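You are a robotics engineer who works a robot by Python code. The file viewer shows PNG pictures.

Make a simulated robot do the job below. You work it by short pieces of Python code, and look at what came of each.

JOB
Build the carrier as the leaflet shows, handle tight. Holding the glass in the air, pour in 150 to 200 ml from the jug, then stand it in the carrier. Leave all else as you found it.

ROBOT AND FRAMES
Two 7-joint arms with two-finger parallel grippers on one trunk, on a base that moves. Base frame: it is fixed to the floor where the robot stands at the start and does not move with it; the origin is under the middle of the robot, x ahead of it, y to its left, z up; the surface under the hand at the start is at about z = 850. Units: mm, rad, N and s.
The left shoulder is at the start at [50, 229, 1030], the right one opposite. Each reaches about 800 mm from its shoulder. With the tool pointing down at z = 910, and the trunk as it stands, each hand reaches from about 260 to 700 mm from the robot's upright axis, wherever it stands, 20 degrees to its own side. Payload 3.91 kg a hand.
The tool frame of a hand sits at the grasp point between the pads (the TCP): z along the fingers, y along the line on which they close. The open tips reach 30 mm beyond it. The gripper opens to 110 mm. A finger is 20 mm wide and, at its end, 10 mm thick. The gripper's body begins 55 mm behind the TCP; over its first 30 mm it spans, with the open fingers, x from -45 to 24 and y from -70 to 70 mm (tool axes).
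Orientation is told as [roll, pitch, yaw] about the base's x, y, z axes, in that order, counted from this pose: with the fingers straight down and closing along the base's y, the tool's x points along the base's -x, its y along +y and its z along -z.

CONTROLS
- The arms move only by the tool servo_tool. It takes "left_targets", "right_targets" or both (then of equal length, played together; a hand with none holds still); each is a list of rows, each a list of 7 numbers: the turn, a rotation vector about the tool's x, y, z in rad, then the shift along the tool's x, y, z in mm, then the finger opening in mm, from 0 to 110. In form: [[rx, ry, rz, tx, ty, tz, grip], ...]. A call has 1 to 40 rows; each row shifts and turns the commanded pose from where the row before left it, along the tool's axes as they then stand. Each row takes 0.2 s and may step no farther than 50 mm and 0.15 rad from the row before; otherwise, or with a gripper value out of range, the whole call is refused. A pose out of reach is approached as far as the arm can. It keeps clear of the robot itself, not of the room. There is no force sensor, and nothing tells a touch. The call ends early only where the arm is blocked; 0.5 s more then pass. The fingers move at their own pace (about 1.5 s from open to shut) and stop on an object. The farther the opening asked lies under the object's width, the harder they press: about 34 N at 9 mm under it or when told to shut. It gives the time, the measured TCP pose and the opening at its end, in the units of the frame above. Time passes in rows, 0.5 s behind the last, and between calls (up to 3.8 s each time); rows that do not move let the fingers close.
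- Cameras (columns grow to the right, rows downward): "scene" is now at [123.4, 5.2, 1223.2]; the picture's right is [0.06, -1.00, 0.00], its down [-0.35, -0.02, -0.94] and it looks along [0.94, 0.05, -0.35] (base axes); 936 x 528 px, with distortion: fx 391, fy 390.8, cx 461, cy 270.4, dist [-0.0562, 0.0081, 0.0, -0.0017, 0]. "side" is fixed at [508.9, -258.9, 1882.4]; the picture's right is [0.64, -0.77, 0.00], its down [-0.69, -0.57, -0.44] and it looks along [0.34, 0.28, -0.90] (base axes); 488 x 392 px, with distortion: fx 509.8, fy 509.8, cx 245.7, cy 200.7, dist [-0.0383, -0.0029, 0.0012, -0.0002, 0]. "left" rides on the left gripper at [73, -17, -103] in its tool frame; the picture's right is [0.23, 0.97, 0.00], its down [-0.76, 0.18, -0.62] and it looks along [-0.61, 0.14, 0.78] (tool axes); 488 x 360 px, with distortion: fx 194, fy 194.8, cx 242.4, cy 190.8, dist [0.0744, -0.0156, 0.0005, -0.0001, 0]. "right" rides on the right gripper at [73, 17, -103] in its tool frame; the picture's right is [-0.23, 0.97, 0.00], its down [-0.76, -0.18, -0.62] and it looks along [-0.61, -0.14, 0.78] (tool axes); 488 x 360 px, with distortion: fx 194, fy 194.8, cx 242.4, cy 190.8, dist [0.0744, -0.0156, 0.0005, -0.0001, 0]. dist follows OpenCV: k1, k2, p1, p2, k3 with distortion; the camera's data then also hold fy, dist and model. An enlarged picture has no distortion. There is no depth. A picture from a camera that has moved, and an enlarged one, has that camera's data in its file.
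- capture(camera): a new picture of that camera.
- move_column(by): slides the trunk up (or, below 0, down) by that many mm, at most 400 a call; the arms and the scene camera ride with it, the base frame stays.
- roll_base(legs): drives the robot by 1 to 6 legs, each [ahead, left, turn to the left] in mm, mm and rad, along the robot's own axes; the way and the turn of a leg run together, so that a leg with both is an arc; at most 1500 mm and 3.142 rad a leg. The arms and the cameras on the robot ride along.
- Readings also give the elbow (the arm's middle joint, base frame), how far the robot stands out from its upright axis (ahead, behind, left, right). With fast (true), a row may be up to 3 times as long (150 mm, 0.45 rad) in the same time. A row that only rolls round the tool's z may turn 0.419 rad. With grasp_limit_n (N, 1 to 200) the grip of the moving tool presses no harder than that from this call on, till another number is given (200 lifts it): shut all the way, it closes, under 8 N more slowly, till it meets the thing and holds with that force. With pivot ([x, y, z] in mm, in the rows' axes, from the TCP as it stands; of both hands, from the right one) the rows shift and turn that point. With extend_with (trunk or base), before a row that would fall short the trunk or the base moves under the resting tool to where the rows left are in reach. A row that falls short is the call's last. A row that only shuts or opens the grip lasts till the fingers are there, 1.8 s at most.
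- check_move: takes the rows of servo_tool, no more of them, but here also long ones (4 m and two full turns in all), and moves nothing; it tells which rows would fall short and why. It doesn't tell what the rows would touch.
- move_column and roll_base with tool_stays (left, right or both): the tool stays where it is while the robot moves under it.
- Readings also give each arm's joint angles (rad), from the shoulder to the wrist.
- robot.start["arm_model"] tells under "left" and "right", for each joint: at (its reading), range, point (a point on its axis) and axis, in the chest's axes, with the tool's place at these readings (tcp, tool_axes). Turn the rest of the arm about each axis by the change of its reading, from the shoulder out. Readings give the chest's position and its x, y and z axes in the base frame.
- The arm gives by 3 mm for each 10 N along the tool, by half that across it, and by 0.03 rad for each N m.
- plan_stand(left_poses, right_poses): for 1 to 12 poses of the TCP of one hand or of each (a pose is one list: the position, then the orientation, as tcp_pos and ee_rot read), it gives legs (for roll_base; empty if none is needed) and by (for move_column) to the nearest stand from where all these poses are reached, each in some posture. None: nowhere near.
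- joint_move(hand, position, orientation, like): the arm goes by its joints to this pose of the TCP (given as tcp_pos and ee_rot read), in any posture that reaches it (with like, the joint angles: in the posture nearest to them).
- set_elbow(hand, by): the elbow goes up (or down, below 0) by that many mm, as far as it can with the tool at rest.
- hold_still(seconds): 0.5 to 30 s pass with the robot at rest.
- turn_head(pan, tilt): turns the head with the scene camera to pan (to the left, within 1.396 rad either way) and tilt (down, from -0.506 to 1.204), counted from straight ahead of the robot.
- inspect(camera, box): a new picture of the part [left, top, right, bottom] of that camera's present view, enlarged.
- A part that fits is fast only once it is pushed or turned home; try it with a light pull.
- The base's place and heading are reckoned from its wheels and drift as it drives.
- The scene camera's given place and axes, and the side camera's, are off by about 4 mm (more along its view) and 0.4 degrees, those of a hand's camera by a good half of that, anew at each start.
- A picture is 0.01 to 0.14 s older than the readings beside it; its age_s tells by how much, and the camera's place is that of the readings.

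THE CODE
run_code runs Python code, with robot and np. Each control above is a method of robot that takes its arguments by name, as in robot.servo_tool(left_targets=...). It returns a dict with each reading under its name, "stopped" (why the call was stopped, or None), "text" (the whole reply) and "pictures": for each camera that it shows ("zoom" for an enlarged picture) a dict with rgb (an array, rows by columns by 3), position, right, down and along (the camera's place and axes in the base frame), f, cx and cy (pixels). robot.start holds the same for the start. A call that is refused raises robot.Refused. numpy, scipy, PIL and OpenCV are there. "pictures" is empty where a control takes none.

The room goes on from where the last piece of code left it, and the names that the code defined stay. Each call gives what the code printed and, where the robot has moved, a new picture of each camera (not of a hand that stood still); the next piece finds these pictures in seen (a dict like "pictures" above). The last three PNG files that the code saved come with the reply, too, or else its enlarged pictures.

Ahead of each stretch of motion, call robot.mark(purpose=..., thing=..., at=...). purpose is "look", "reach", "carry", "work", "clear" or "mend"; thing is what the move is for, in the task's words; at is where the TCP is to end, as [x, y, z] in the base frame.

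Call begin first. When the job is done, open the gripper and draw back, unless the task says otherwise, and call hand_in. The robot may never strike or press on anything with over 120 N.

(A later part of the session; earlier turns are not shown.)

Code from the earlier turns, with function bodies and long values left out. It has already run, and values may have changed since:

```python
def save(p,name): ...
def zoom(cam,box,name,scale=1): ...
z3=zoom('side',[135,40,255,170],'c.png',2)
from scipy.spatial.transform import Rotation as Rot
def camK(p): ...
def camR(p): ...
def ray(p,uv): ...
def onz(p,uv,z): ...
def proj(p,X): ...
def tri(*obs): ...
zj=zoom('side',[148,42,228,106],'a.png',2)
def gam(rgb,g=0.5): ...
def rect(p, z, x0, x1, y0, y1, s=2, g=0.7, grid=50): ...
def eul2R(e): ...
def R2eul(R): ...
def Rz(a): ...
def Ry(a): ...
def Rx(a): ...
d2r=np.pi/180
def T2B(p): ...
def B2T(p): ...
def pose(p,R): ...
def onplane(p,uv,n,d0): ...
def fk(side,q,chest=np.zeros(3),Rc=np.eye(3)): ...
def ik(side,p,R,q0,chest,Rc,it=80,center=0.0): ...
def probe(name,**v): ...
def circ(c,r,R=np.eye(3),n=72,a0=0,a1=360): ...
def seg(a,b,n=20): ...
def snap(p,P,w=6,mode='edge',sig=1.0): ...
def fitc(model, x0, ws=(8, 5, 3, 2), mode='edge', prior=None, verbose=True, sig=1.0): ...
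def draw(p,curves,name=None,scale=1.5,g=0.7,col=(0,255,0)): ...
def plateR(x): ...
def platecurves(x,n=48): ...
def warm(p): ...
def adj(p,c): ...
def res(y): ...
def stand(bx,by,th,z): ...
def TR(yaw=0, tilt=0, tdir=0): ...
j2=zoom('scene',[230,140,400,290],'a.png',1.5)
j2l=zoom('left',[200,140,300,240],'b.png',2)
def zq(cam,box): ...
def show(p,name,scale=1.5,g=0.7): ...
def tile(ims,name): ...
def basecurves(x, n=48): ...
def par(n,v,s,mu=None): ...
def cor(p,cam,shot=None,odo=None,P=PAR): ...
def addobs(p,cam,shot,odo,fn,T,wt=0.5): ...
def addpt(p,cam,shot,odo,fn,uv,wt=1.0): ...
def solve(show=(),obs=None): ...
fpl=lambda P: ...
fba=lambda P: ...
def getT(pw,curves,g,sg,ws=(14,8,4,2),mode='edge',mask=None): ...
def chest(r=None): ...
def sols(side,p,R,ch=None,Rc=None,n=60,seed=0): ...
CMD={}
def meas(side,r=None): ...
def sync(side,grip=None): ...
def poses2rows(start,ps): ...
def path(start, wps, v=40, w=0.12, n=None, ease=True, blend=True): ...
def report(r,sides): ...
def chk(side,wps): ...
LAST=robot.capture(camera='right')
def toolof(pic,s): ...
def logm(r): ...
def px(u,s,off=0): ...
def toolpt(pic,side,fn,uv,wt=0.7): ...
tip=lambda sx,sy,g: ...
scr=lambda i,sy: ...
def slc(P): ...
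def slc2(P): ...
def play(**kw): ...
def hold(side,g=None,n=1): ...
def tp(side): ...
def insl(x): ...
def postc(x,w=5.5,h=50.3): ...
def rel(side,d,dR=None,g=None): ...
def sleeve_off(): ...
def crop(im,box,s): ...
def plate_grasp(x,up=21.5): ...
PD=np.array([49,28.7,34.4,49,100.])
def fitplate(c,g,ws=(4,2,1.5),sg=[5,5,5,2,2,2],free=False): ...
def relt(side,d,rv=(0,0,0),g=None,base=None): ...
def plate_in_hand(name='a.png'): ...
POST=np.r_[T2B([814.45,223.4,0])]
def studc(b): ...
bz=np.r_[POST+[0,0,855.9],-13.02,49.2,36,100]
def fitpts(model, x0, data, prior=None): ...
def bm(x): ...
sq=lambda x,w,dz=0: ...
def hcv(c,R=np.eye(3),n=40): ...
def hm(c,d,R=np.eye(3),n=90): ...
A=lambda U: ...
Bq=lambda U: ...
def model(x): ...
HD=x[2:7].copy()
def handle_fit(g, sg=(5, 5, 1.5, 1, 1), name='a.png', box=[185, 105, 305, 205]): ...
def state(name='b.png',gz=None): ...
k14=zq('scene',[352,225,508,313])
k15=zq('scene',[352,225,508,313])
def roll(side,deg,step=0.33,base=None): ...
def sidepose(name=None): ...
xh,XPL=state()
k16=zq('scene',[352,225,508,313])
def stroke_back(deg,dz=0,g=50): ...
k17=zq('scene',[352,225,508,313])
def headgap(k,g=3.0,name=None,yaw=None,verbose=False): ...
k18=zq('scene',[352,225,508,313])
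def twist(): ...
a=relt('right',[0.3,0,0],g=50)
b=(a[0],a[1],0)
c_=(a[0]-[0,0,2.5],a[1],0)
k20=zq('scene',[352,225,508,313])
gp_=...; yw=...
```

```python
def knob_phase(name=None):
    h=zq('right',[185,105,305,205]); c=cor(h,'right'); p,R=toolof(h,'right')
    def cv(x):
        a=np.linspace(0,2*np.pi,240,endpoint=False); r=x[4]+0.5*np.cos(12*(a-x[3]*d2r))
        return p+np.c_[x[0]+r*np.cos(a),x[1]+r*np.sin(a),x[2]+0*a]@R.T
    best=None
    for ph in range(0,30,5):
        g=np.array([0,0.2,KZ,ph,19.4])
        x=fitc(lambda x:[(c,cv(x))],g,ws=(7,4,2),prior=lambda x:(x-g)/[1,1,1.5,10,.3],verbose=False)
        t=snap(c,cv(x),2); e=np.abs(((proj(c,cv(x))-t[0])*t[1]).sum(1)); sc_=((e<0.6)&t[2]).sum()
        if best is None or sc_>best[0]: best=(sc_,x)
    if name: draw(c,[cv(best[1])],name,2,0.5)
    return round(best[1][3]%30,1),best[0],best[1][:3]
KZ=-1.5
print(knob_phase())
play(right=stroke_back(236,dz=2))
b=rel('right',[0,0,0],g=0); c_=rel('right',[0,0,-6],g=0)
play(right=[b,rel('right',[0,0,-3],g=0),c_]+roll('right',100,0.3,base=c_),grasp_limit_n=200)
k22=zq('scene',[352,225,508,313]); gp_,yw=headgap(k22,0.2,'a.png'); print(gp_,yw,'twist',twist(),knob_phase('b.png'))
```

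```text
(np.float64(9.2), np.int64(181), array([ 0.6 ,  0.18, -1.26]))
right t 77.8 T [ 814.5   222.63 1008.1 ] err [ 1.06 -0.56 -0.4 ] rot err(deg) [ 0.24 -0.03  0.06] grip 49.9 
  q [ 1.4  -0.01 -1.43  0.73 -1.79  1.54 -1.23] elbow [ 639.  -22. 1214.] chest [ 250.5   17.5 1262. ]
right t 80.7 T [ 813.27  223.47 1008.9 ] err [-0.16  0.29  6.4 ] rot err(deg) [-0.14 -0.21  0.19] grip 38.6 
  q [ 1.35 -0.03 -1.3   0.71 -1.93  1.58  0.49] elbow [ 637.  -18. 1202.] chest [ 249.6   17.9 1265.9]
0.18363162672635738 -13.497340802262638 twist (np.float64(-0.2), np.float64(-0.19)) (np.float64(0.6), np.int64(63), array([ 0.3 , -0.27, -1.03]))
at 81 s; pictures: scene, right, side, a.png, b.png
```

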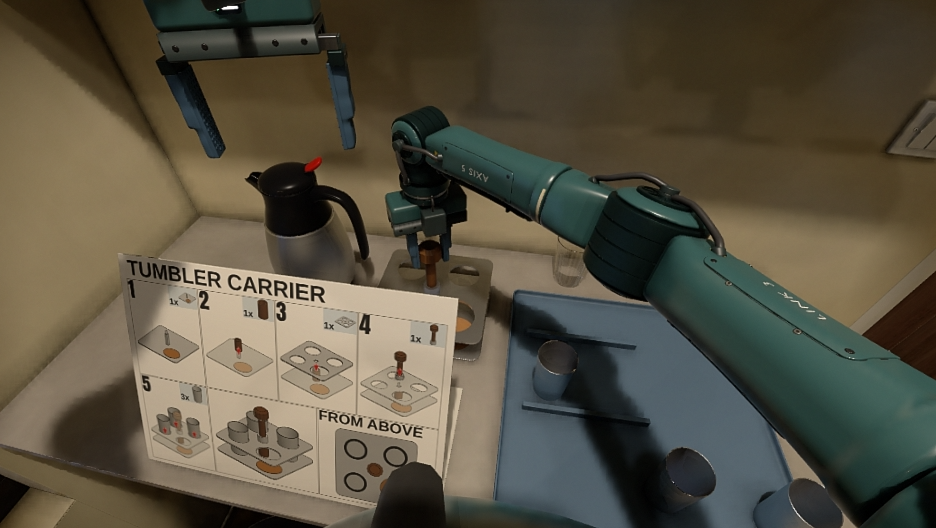

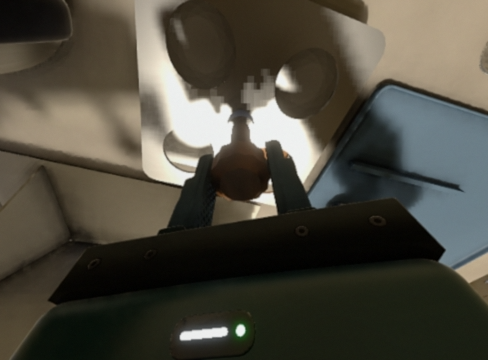

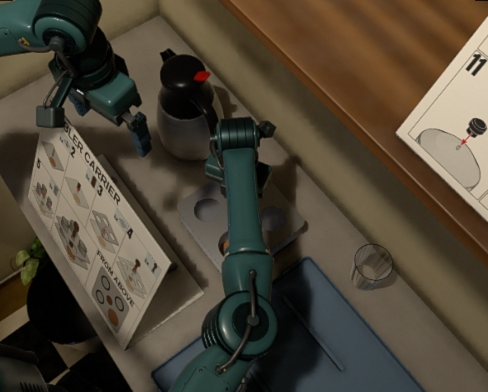

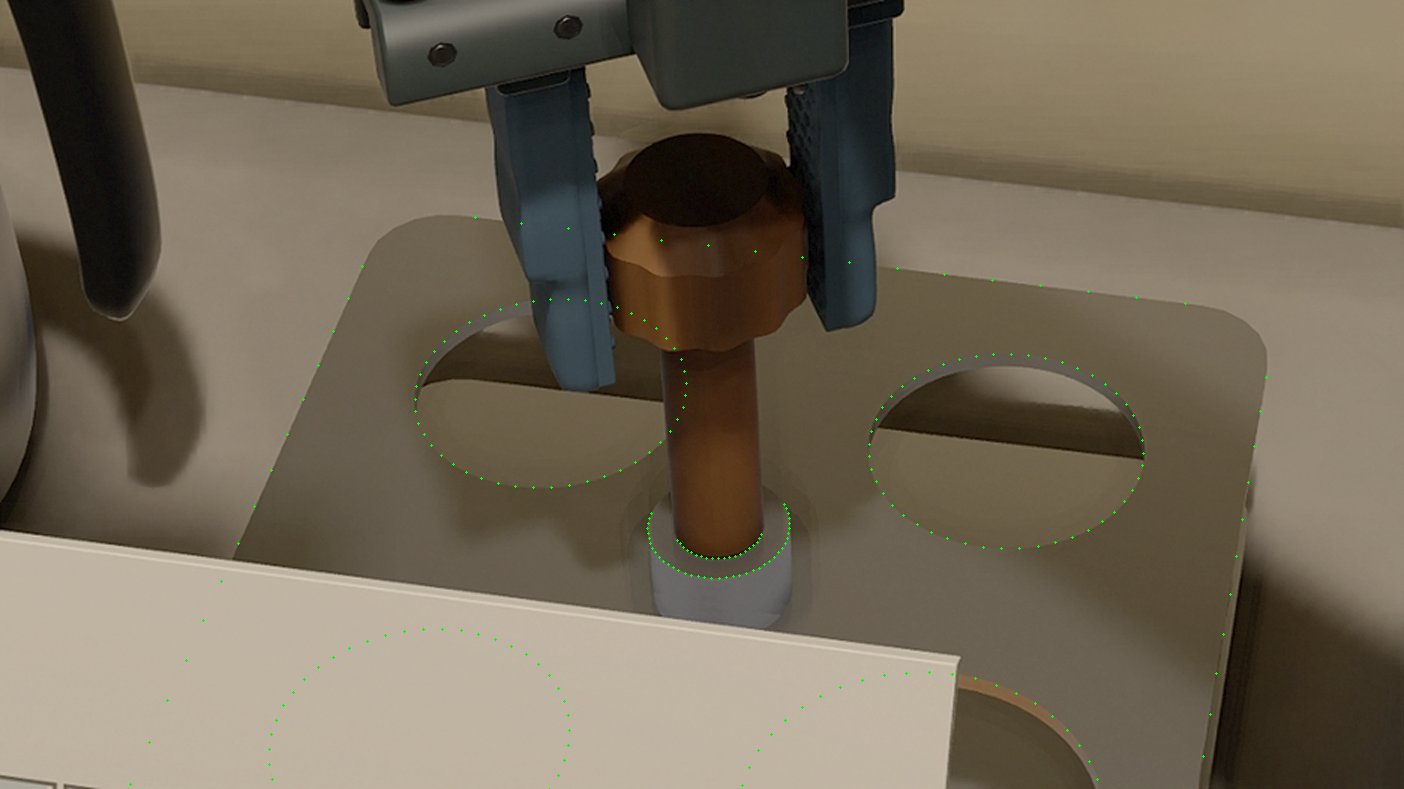

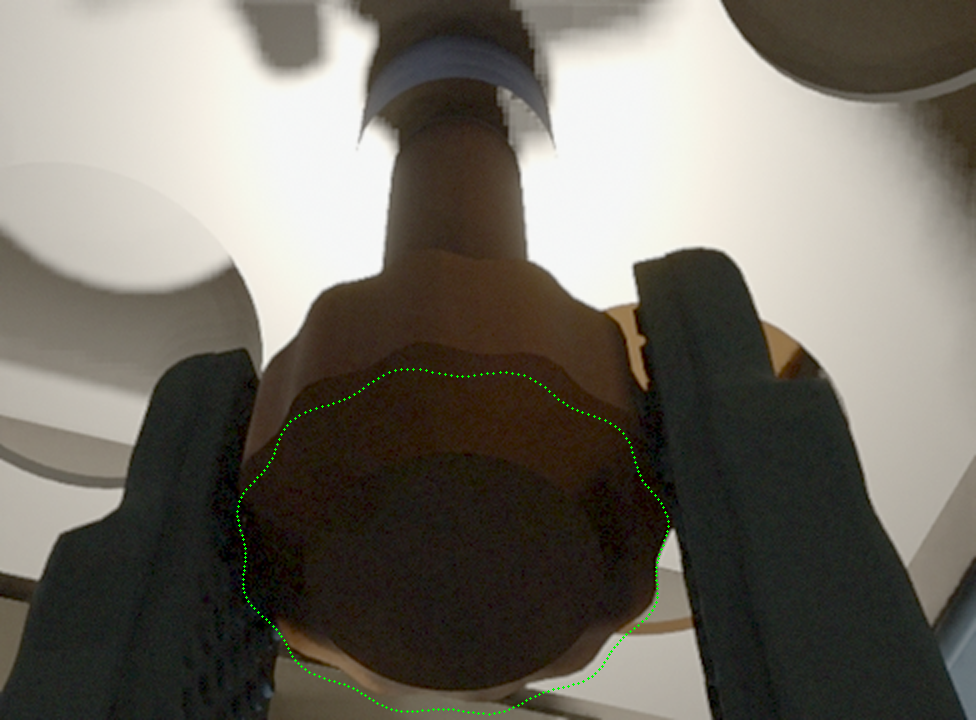

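```python
KZ=0.7; ims=[]
for i in range(4):
    play(right=roll('right',12,0.12),quiet=True)
    k=zq('scene',[352,225,508,313]); gp_,yw=headgap(k,0.2,yaw=yw); tw=twist()
    print(i,'gap',round(gp_,2),'yaw',round(yw,2),'twist',tw,'grip',LAST['right_grip_width'],LAST['stopped'])
    ims.append(draw(zq('right',[205,125,285,205]),[],scale=1.2,g=0.35)[:,60:520])
    if yw<-16 or tw[0]<-1.7 or LAST['stopped']: break
tile(ims,'a.png'); show(k,'b.png')
```

```text
0 gap 0.19 yaw -14.02 twist (np.float64(-0.54), np.float64(-0.5)) grip 38.6 None
1 gap 0.22 yaw -14.64 twist (np.float64(-0.54), np.float64(-0.52)) grip 38.6 None
2 gap 0.2 yaw -15.37 twist (np.float64(-0.9), np.float64(-0.71)) grip 38.6 None
3 gap 0.24 yaw -16.09 twist (np.float64(-0.95), np.float64(-0.85)) grip 38.6 None
at 84 s; pictures: scene, right, side, a.png, b.png
```

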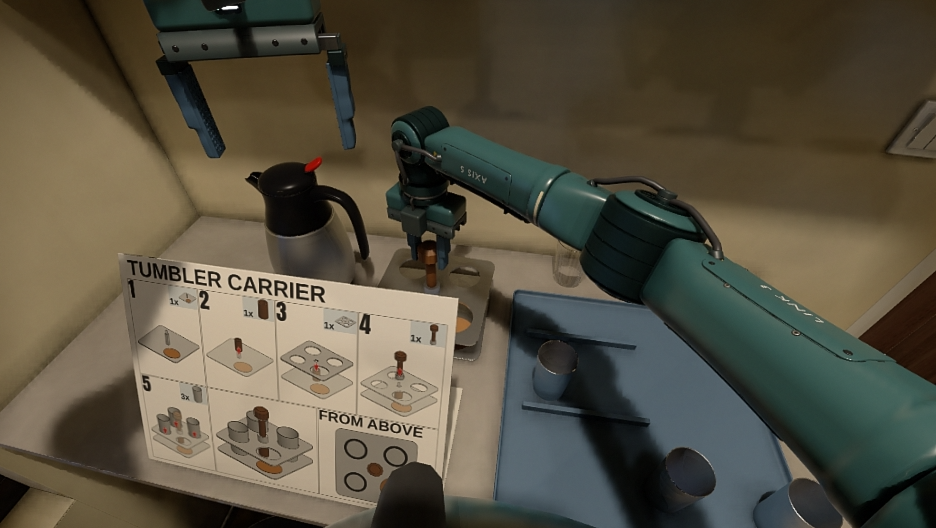

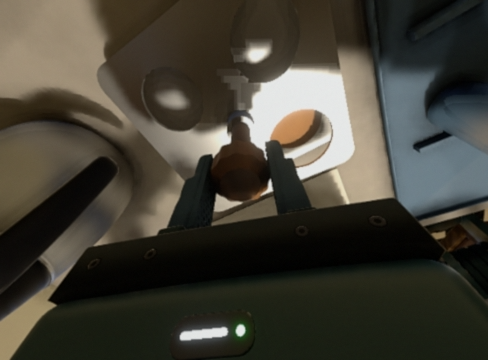

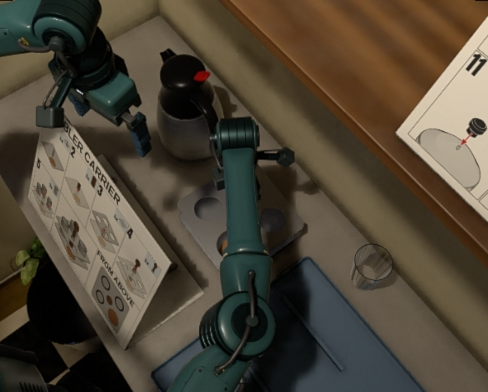

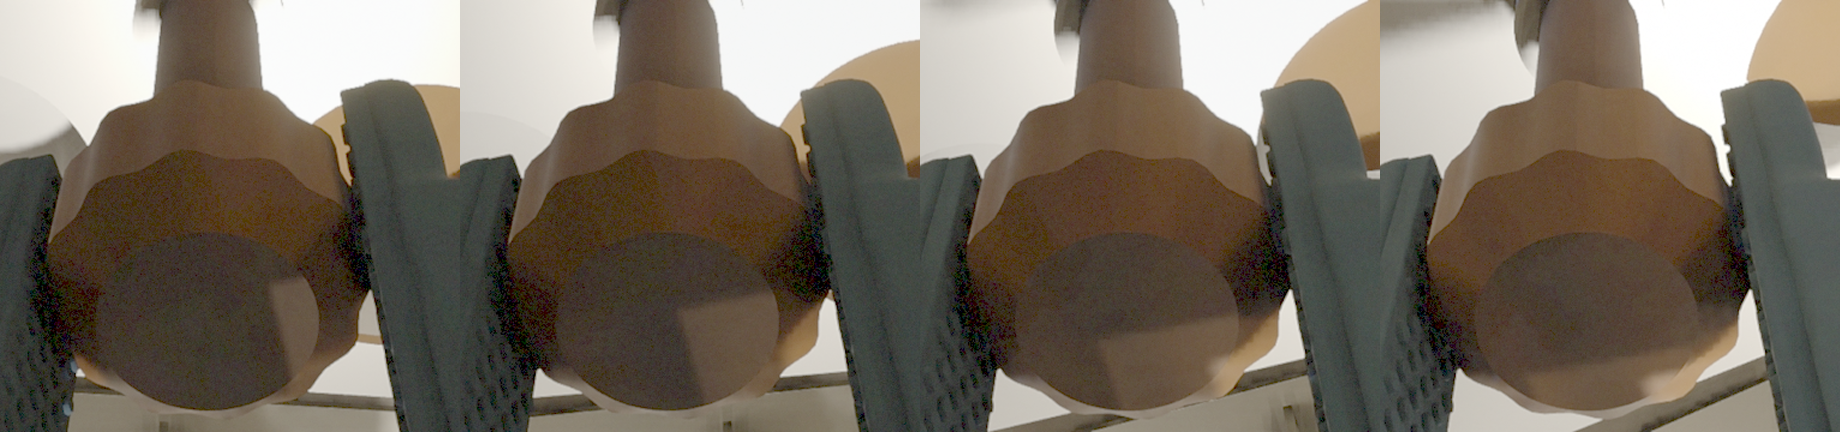

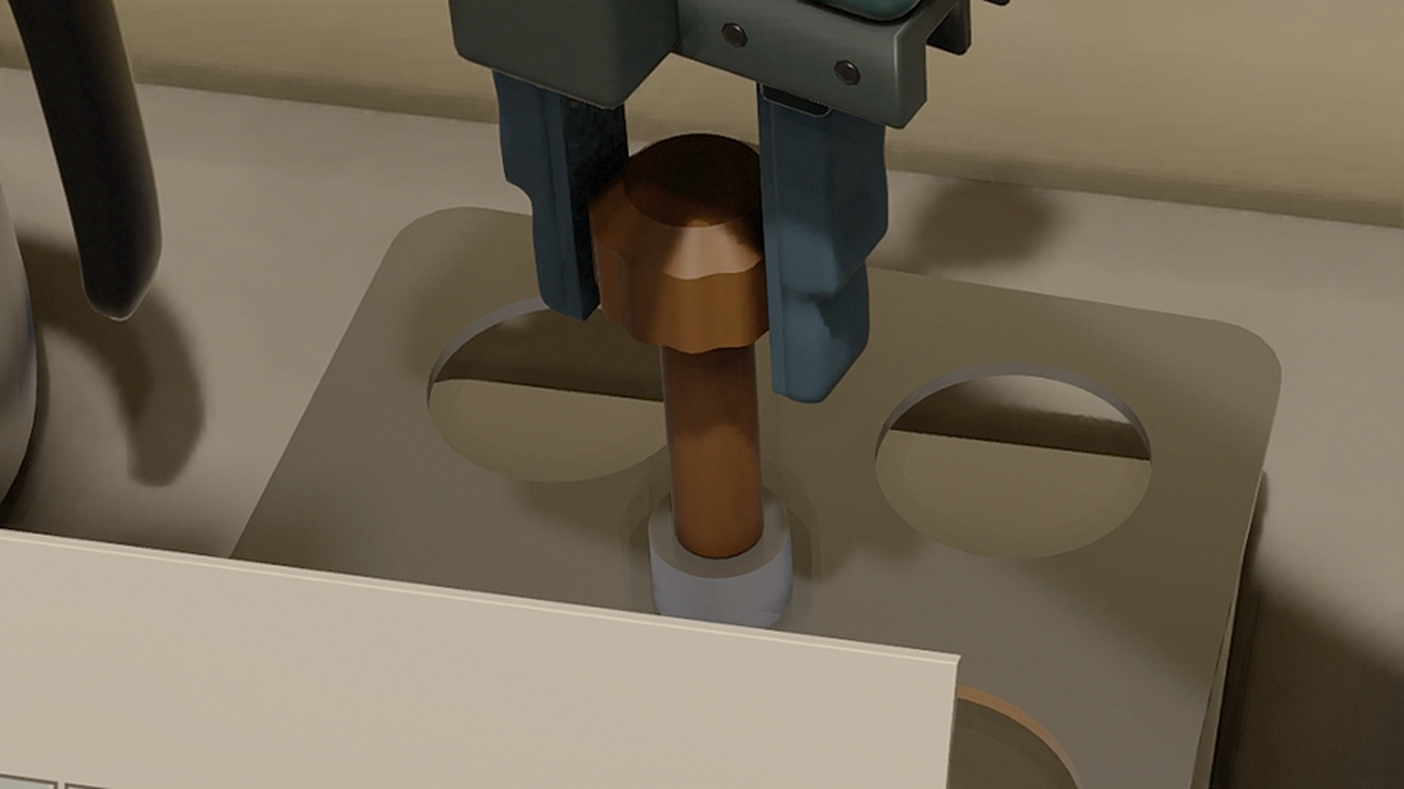

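```python
def baseyaw():
    k=zq('side',[160,150,320,300]); ck=cor(k,'side',None,'odo0')
    xq=fitc(lambda x:[(ck,cc) for i,cc in enumerate(basecurves(np.r_[x,bz[4:]])) if i in(3,4)],np.r_[bz[:3],BY],ws=(4,2),prior=lambda x:[(x[2]-855.9)/0.2,(x[0]-bz[0])/1,(x[1]-bz[1])/1],verbose=False)
    return round(xq[3],2),ck,xq
BY=-13.0; ims=[]
for i in range(3):
    play(right=roll('right',14,0.12),quiet=True)
    k=zq('scene',[352,225,508,313]); gp_,yw=headgap(k,0.2,yaw=yw-0.5); tw=twist(); BY,ck,xq=baseyaw()
    print(i,'gap',round(gp_,2),'yaw',round(yw,2),'base',BY,'twist',tw,'grip',LAST['right_grip_width'],LAST['stopped'],LAST['right_joint angles'][6])
    ims.append(draw(zq('right',[205,125,285,205]),[],scale=1.2,g=0.35)[:,60:520])
    if BY<-15 or yw<-20 or tw[0]<-2.0 or LAST['stopped']: break
tile(ims,'a.png'); show(k,'b.png'); draw(ck,basecurves(np.r_[xq,bz[4:]])[3:],'c.png',2);
```

```text
0 gap 0.32 yaw -17.02 base -13.14 twist (np.float64(-0.82), np.float64(-0.76)) grip 38.6 None 1.555
1 gap 0.38 yaw -18.05 base -13.16 twist (np.float64(-0.96), np.float64(-0.89)) grip 38.6 None 1.792
2 gap 0.51 yaw -18.43 base -13.17 twist (np.float64(-1.24), np.float64(-1.2)) grip 39.2 None 2.032
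at 87 s; pictures: scene, right, side, a.png, b.png, c.png
```

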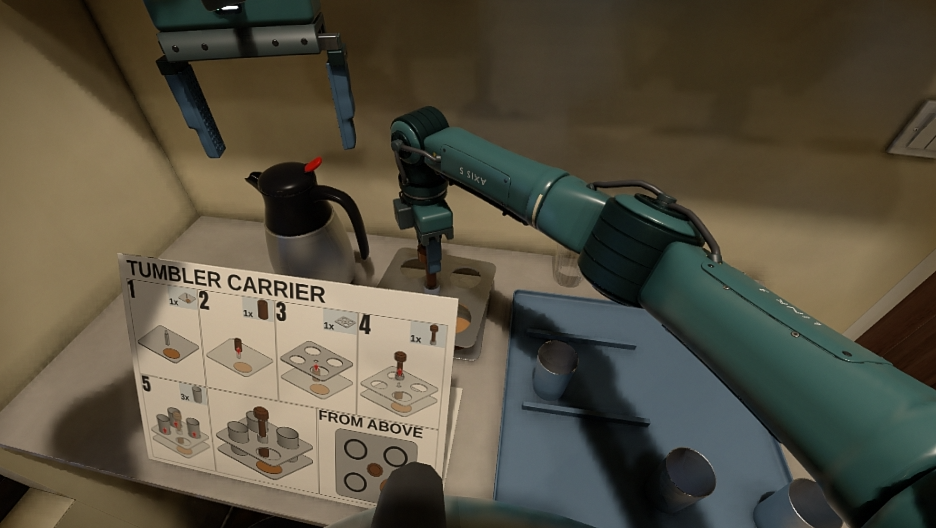

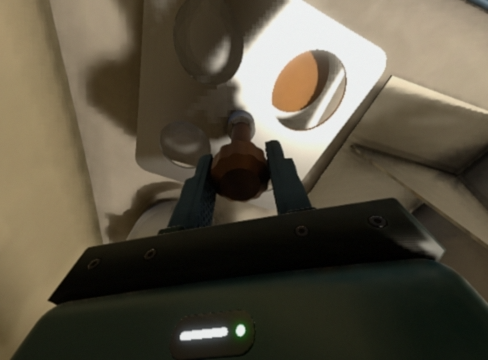

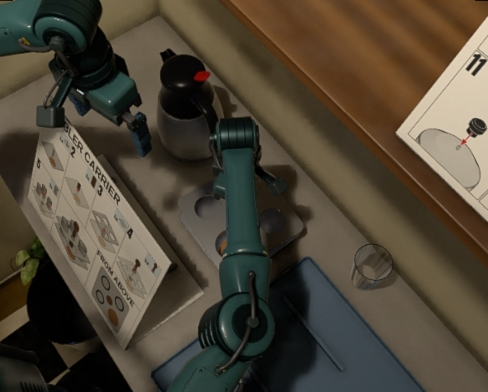

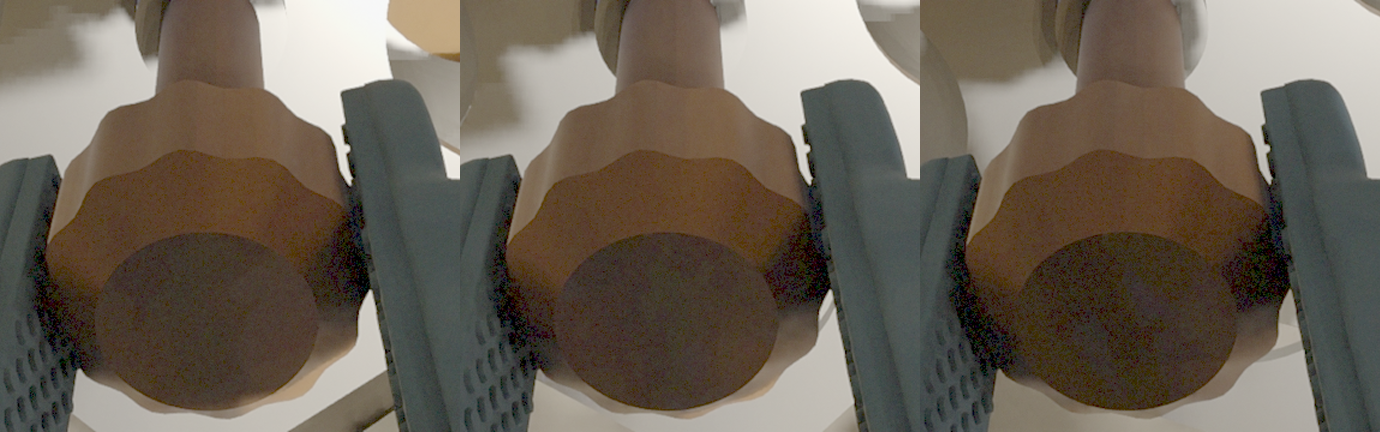

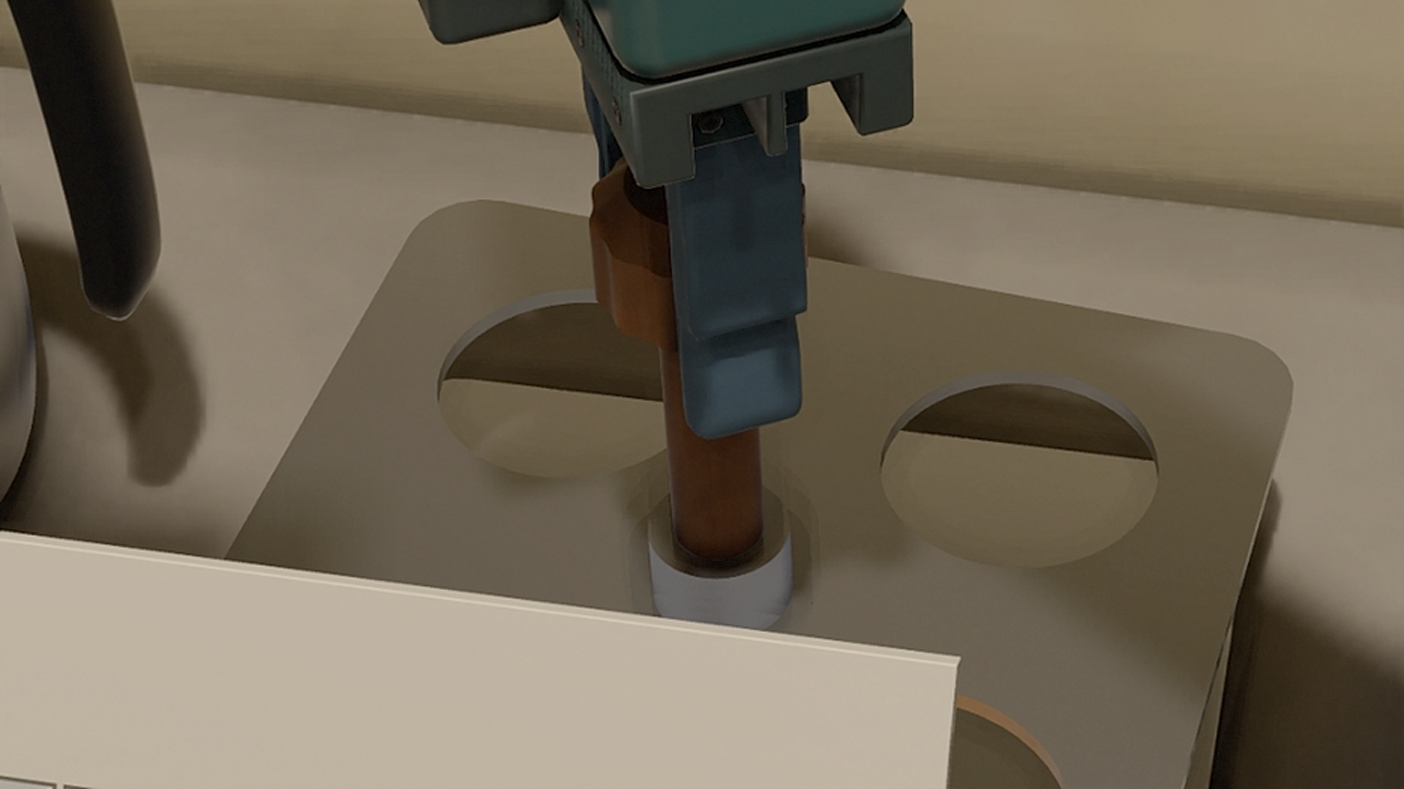

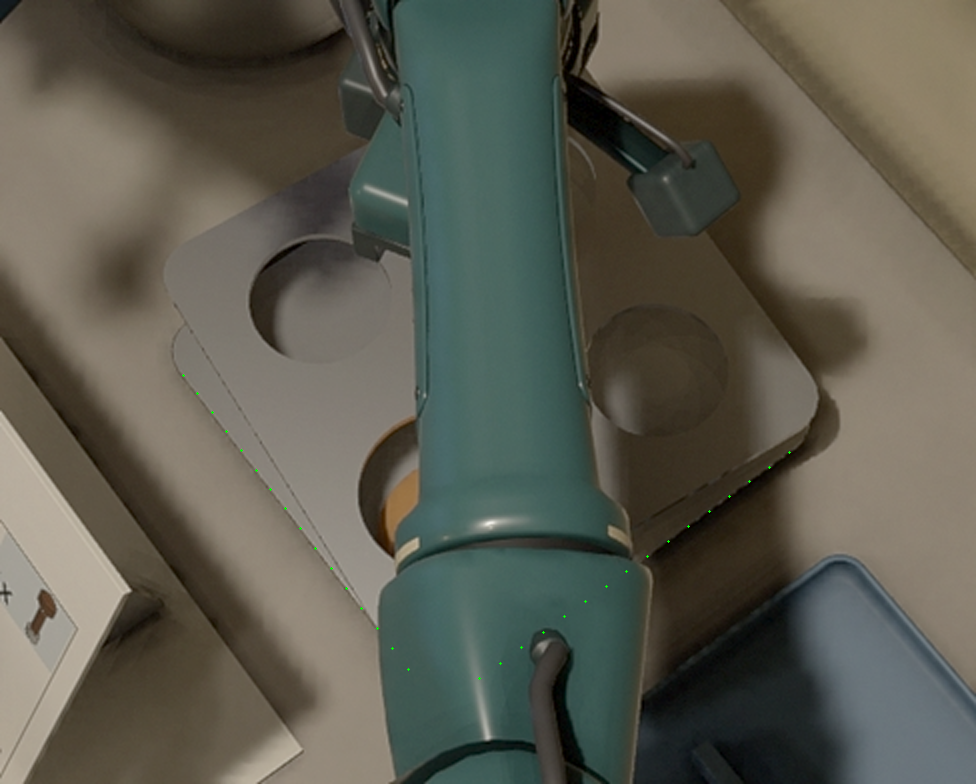

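```python
ims=[]
for i in range(3):
    play(right=roll('right',13,0.12),quiet=True)
    k=zq('scene',[352,225,508,313]); gp_,yw=headgap(k,0.2,yaw=yw); tw=twist(); BY,ck,xq=baseyaw(); kp=knob_phase()
    print(i,'gap',round(gp_,2),'yaw',round(yw,2),'base',BY,'twist',tw,'grip',LAST['right_grip_width'],LAST['stopped'],LAST['right_joint angles'][6],kp)
    ims.append(draw(zq('right',[205,125,285,205]),[],scale=1.2,g=0.35)[:,60:520])
    if BY<-15 or yw<-20.5 or tw[0]<-2.4 or LAST['stopped'] or (kp[1]>110 and abs(kp[0]-4)>5): break
tile(ims,'a.png'); show(k,'b.png')
```

```text
0 gap 0.52 yaw -18.54 base -12.99 twist (np.float64(-1.4), np.float64(-1.31)) grip 39.2 None 2.253 (np.float64(4.0), np.int64(179), array([1.42, 0.09, 0.05]))
1 gap 0.49 yaw -18.65 base -13.32 twist (np.float64(-1.59), np.float64(-1.42)) grip 39.2 None 2.471 (np.float64(2.9), np.int64(170), array([1.29, 0.06, 0.1 ]))
2 gap 0.39 yaw -18.72 base -13.02 twist (np.float64(-1.71), np.float64(-1.7)) grip 39.2 None 2.693 (np.float64(1.4), np.int64(177), array([1.  , 0.05, 0.14]))
at 90 s; pictures: scene, right, side, a.png, b.png
```

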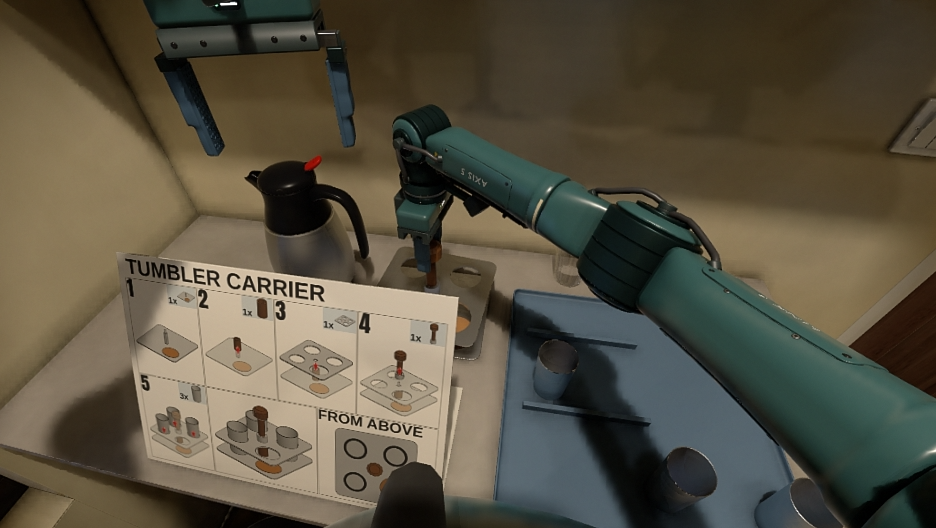

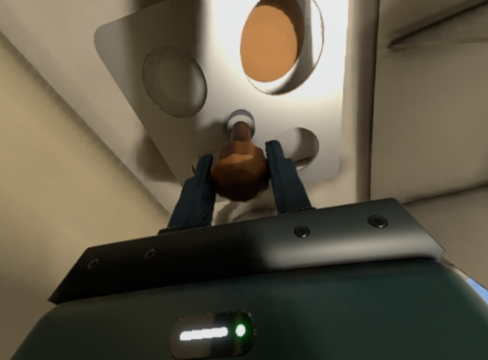

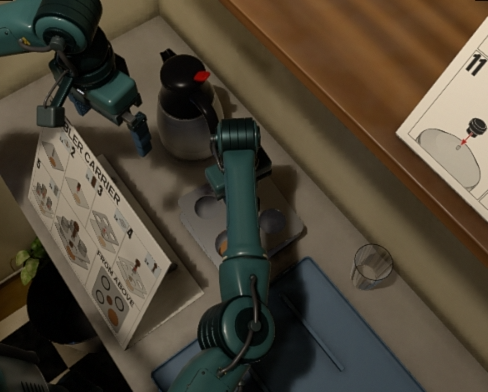

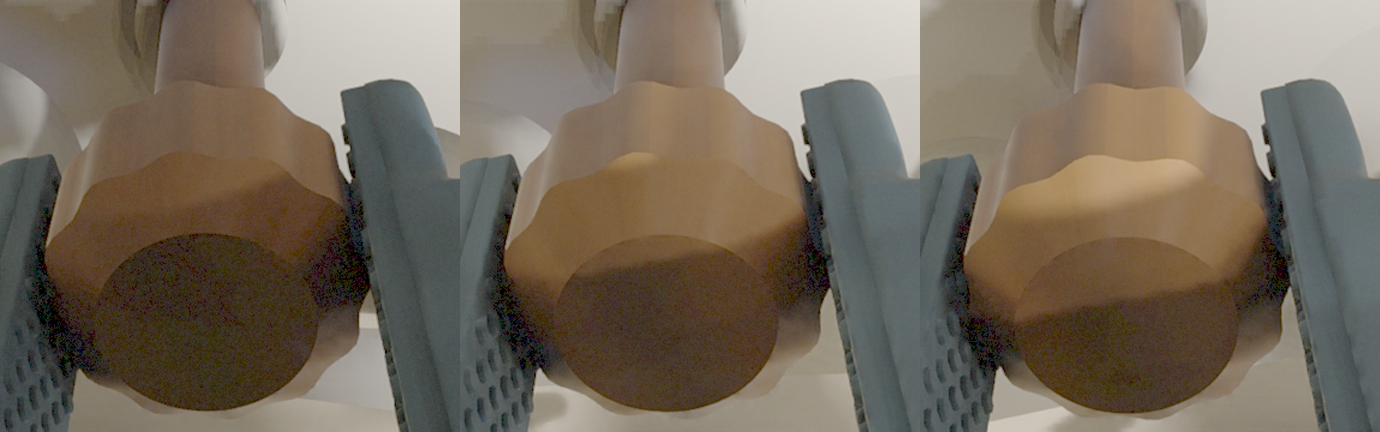

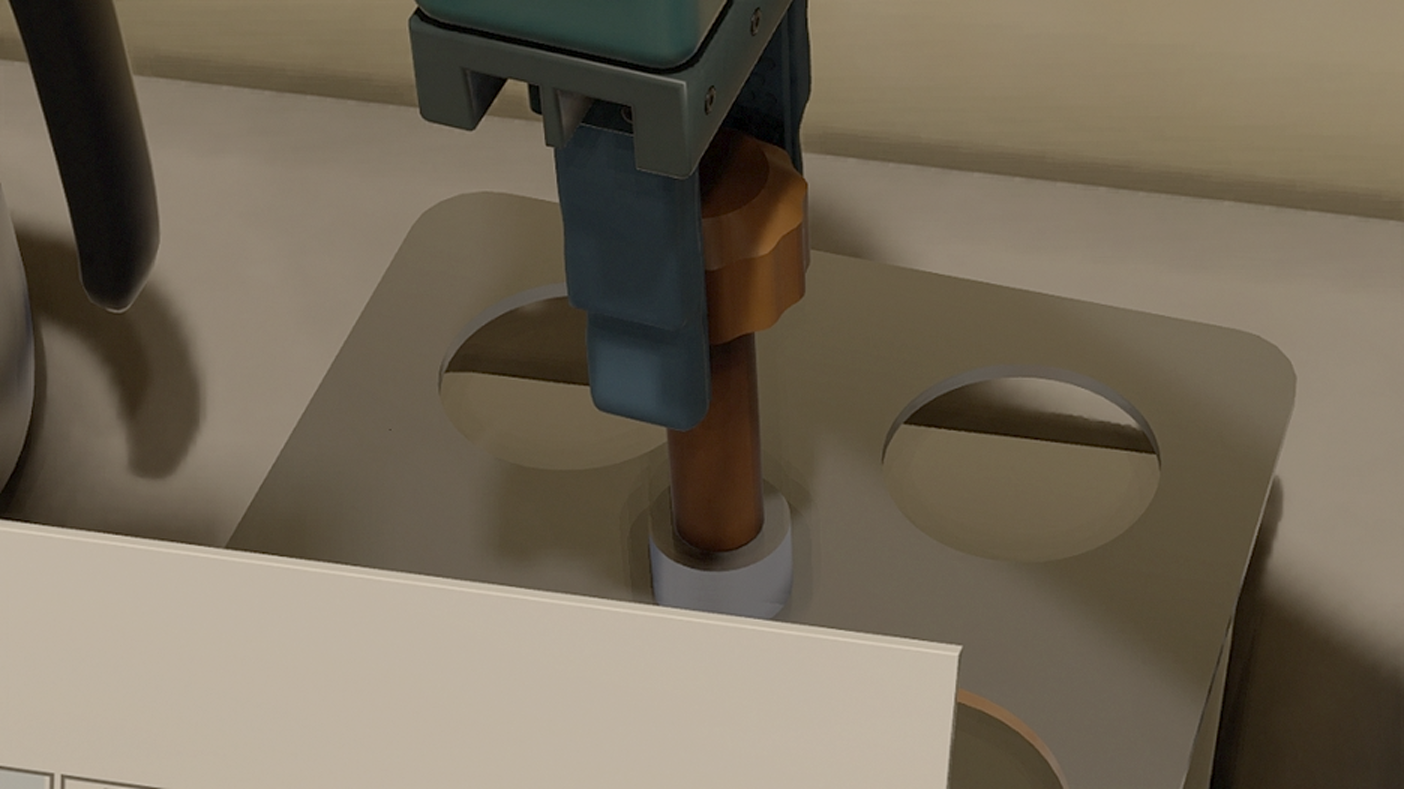

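```python
play(right=roll('right',15,0.12),quiet=True)
k=zq('scene',[352,225,508,313]); gp_,yw=headgap(k,0.2,yaw=yw); tw=twist(); BY,ck,xq=baseyaw(); KZ=0; kp=knob_phase('a.png')
print('gap',round(gp_,2),'yaw',round(yw,2),'base',BY,'twist',tw,'grip',LAST['right_grip_width'],LAST['stopped'],LAST['right_joint angles'][6],kp); report(LAST,['right'])
```

```text
gap 0.28 yaw -18.9 base -13.05 twist (np.float64(-1.46), np.float64(-1.4)) grip 39.2 None 2.951 (np.float64(29.3), np.int64(189), array([ 1.35,  0.09, -0.53]))
right t 90.9 T [ 815.15  225.55 1007.6 ] err [1.72 2.37 5.1 ] rot err(deg) [ 0.11 -0.3   1.4 ] grip 39.2 
  q [ 1.29 -0.06 -1.13  0.71 -2.1   1.64  2.95] elbow [ 630.  -14. 1186.] chest [ 250.2   18.  1263.6]
at 91 s; pictures: scene, right, side, a.png
```

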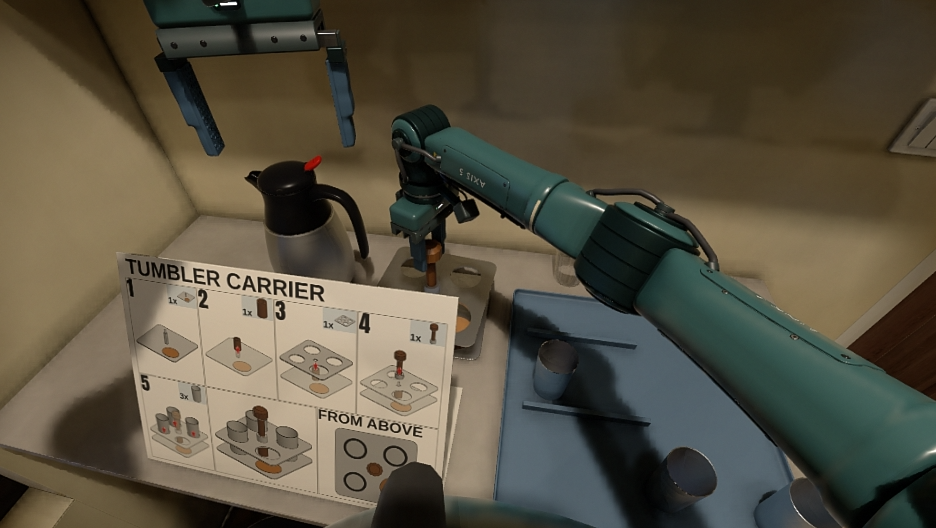

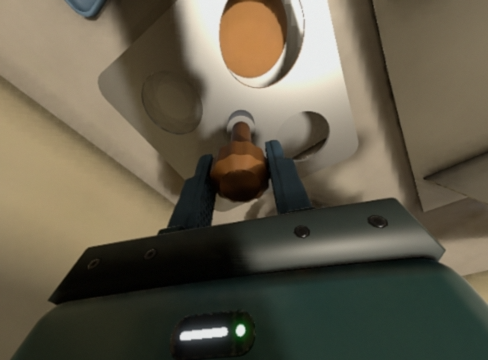

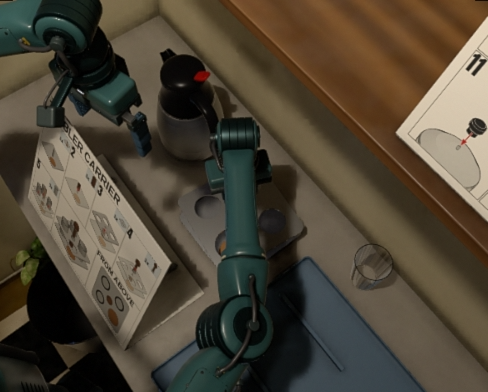

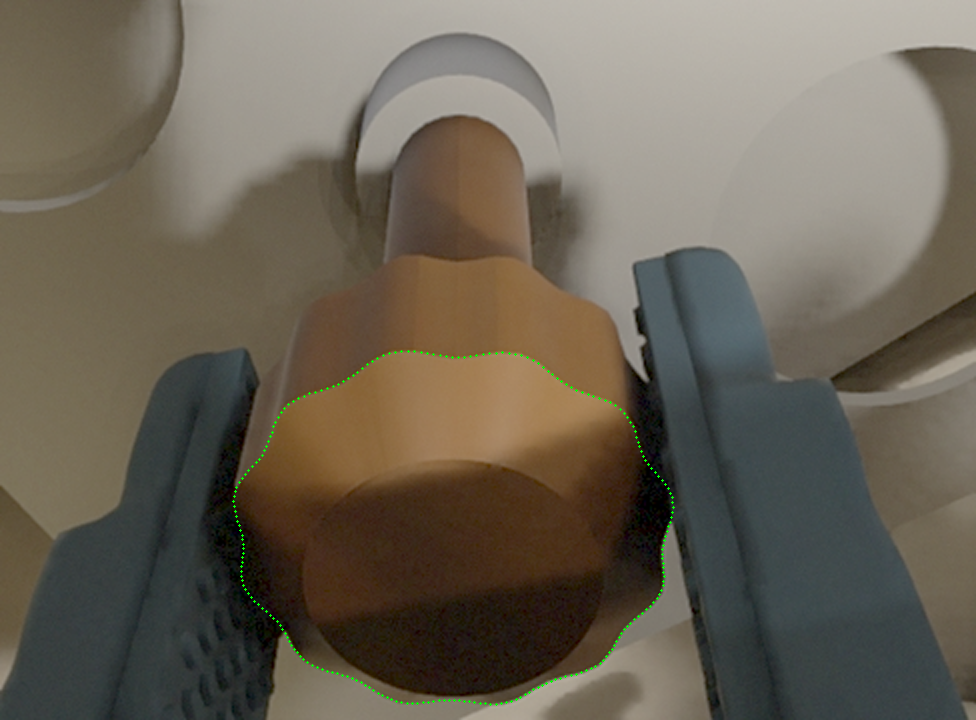

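```python
a=relt('right',[0,0,-5],[0,0,-1.5]); b=(a[0]+T2B([0.8,0.3,0]),a[1],50)
seq=[a,(a[0],a[1],50),b]+roll('right',-119,0.40,base=b); e=seq[-1]
seq+=[(e[0],e[1],0),(e[0]-[0,0,3],e[1],0),(e[0]-[0,0,6],e[1],0)]
play(right=seq); KZ=0; kp0=knob_phase('a.png'); print(kp0)
ims=[]; last=kp0[0]
for i in range(4):
    play(right=roll('right',18,0.15),quiet=True)
    k=zq('scene',[352,225,508,313]); gp_,yw=headgap(k,0.2,yaw=yw); tw=twist(); BY,ck,xq=baseyaw(); kp=knob_phase()
    slip=(last-kp[0]+5)%30-5; last=kp[0]
    print(i,'gap',round(gp_,2),'yaw',round(yw,2),'base',BY,'twist',tw,'grip',LAST['right_grip_width'],LAST['stopped'],LAST['right_joint angles'][6],kp,'slip',slip)
    ims.append(draw(zq('right',[205,125,285,205]),[],scale=1.2,g=0.35)[:,60:520])
    if BY<-15 or yw<-21 or tw[0]<-2.8 or LAST['stopped'] or slip>10: break
tile(ims,'b.png'); show(k,'c.png')
```

```text
right t 94.5 T [ 813.75  222.76 1008.  ] err [-0.49 -0.72  6.5 ] rot err(deg) [-0.18  0.1   0.08] grip 39.2 
  q [ 1.35 -0.04 -1.3   0.69 -1.92  1.58  0.89] elbow [ 634.  -16. 1203.] chest [ 249.6   17.4 1264.7]
(np.float64(27.9), np.int64(138), array([ 0.23,  0.12, -0.23]))
0 gap 0.31 yaw -18.51 base -13.2 twist (np.float64(-1.16), np.float64(-1.17)) grip 38.9 None 1.199 (np.float64(12.0), np.int64(151), array([ 0.47,  0.06, -0.49])) slip 15.899999999999999
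at 96 s; pictures: scene, right, side, a.png, b.png, c.png
```

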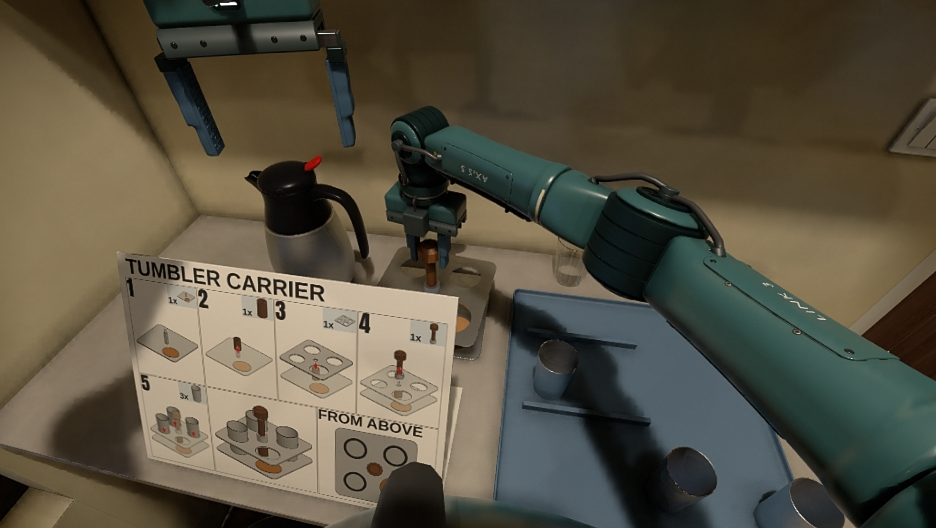

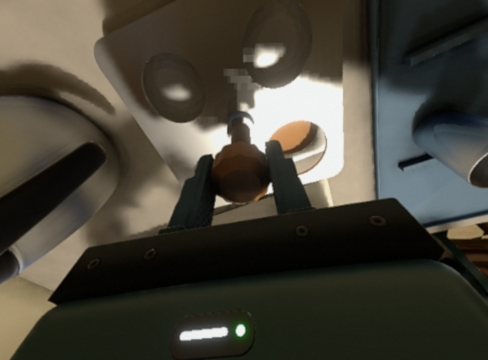

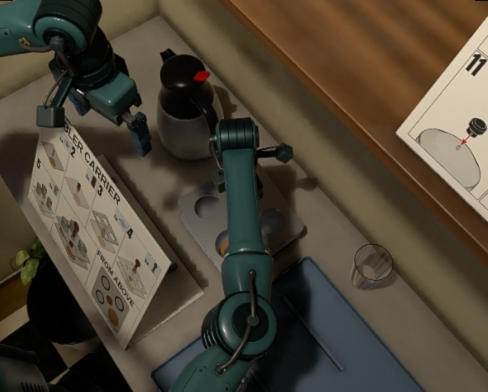

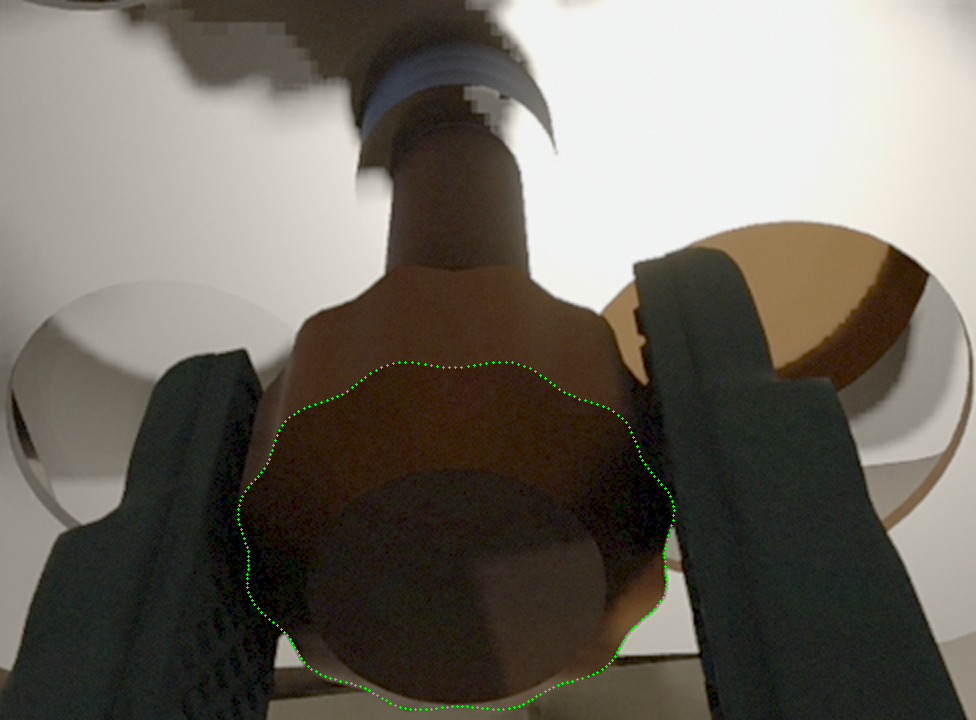

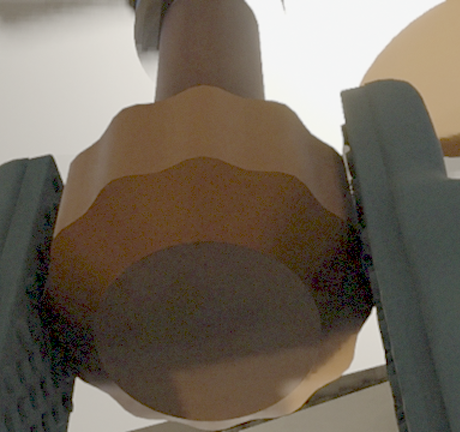

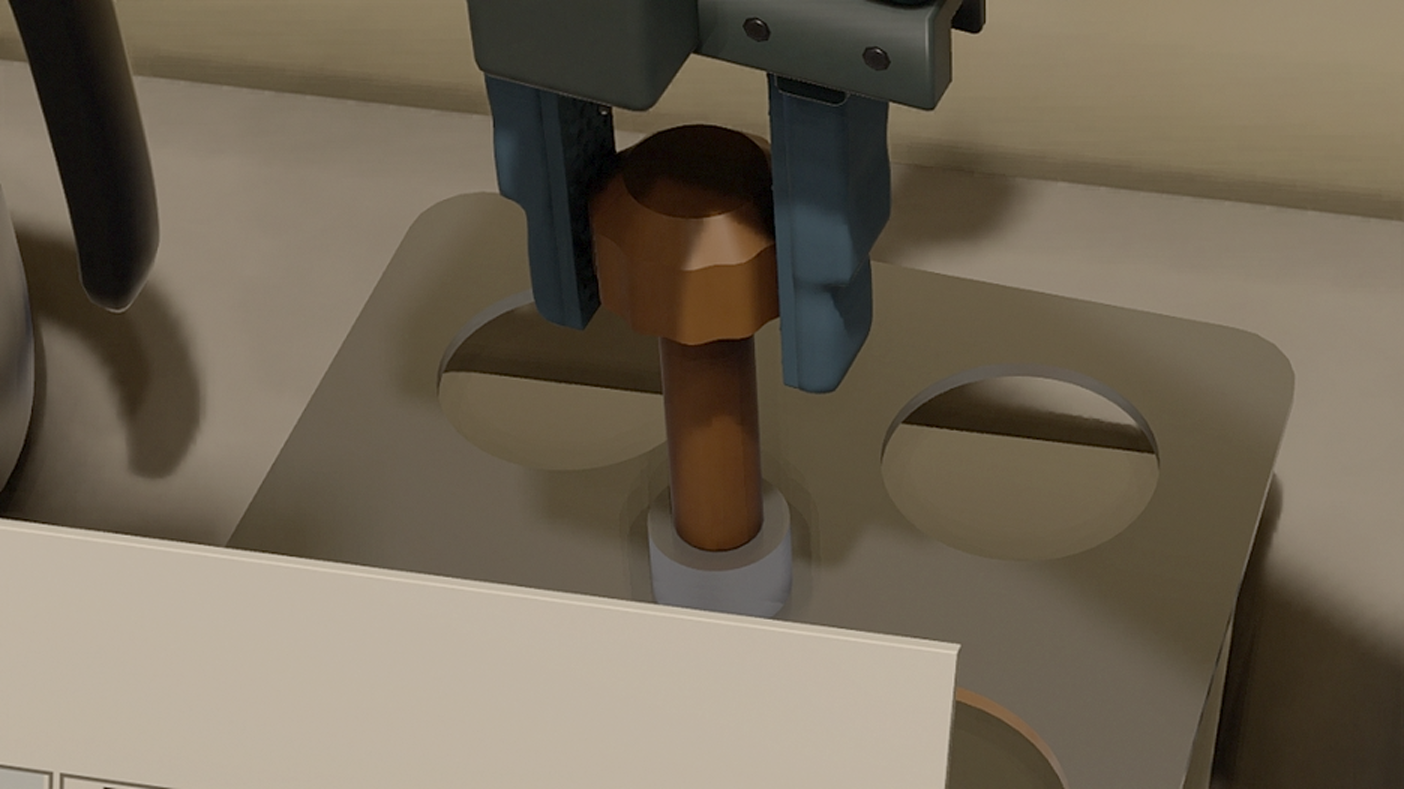

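```python
cj2=cor(j2,'scene','sc2'); cz3=cor(z3,'side',None,'odo0'); czj=cor(zj,'side',None,'odo0'); cj2l=cor(j2l,'left','l2')
H=lambda U:px(U,1.5); Sx=lambda U:px(U,2)
# band between black collar and steel body, lid seam
def jm(x): return [circ([x[0],x[1],x[2]],x[3],n=120),circ([x[0],x[1],x[4]],x[5],n=120),circ([x[0],x[1],852],x[6],n=120)]
data=[(cj2,0,H([(435,425),(460,462),(520,487),(590,492),(660,479),(730,449),(785,405),(802,365)])),(cz3,0,Sx([(273,360),(295,415),(350,460),(420,479),(480,475),(535,452),(595,385),(606,335)])),(cj2l,0,Sx([(372,420),(420,345),(480,313),(540,305),(610,320),(670,365),(695,420)])),
 (cj2,1,H([(412,257),(450,275),(510,282),(580,273),(650,247),(695,215),(708,188)])),(czj,1,Sx([(152,460),(190,530),(270,590),(370,618),(470,617),(570,586),(650,533),(690,480)])),(cj2l,1,Sx([(440,503),(490,483),(550,477),(610,487),(660,513)])),
 (cz3,2,Sx([(400,722),(460,735),(520,730),(590,700)]))]
xj=fitpts(jm,np.array([940,260,1020,62,1085,46,60.]),data); print(xj,B2T([xj[0],xj[1],0]))
JC=np.array([xj[0],xj[1],850.])
for n,a,b,cs_ in [('spout tip near',(326,184),(146,133),czj),('spout tip far',(367,151),(255,78),czj),('handle end',(966,620),(622,698),cz3),('lever tip',(730,76),(757,385),czj),('ear',(645,155),(540,455),czj)]:
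    X,e=tri((cj2,H(a)),(cs_,Sx(b))); d=B2T(X-JC); print(n,d,'r',np.hypot(*d[:2]).round(1),'az',np.degrees(np.arctan2(d[1],d[0])).round(1),np.round(e,1))
```

```text
rms 1.14
[ 946.74  265.82 1006.95   59.04 1077.99   47.07   70.96] [862.67 471.97   0.  ]
spout tip near [ -8.21  72.51 230.95] r 73.0 az 96.5 [0.5 0.5]
spout tip far [ 12.97  71.22 230.97] r 72.4 az 79.7 [0.4 0.4]
handle end [  -8.23 -112.1    71.2 ] r 112.4 az -94.2 [1.5 1.5]
lever tip [ 29.42 -53.99 259.98] r 61.5 az -61.4 [0.5 0.5]
ear [ -0.98 -36.26 247.91] r 36.3 az -91.5 [0.2 0.2]
at 96 s; pictures: none, as the robot has not moved
```

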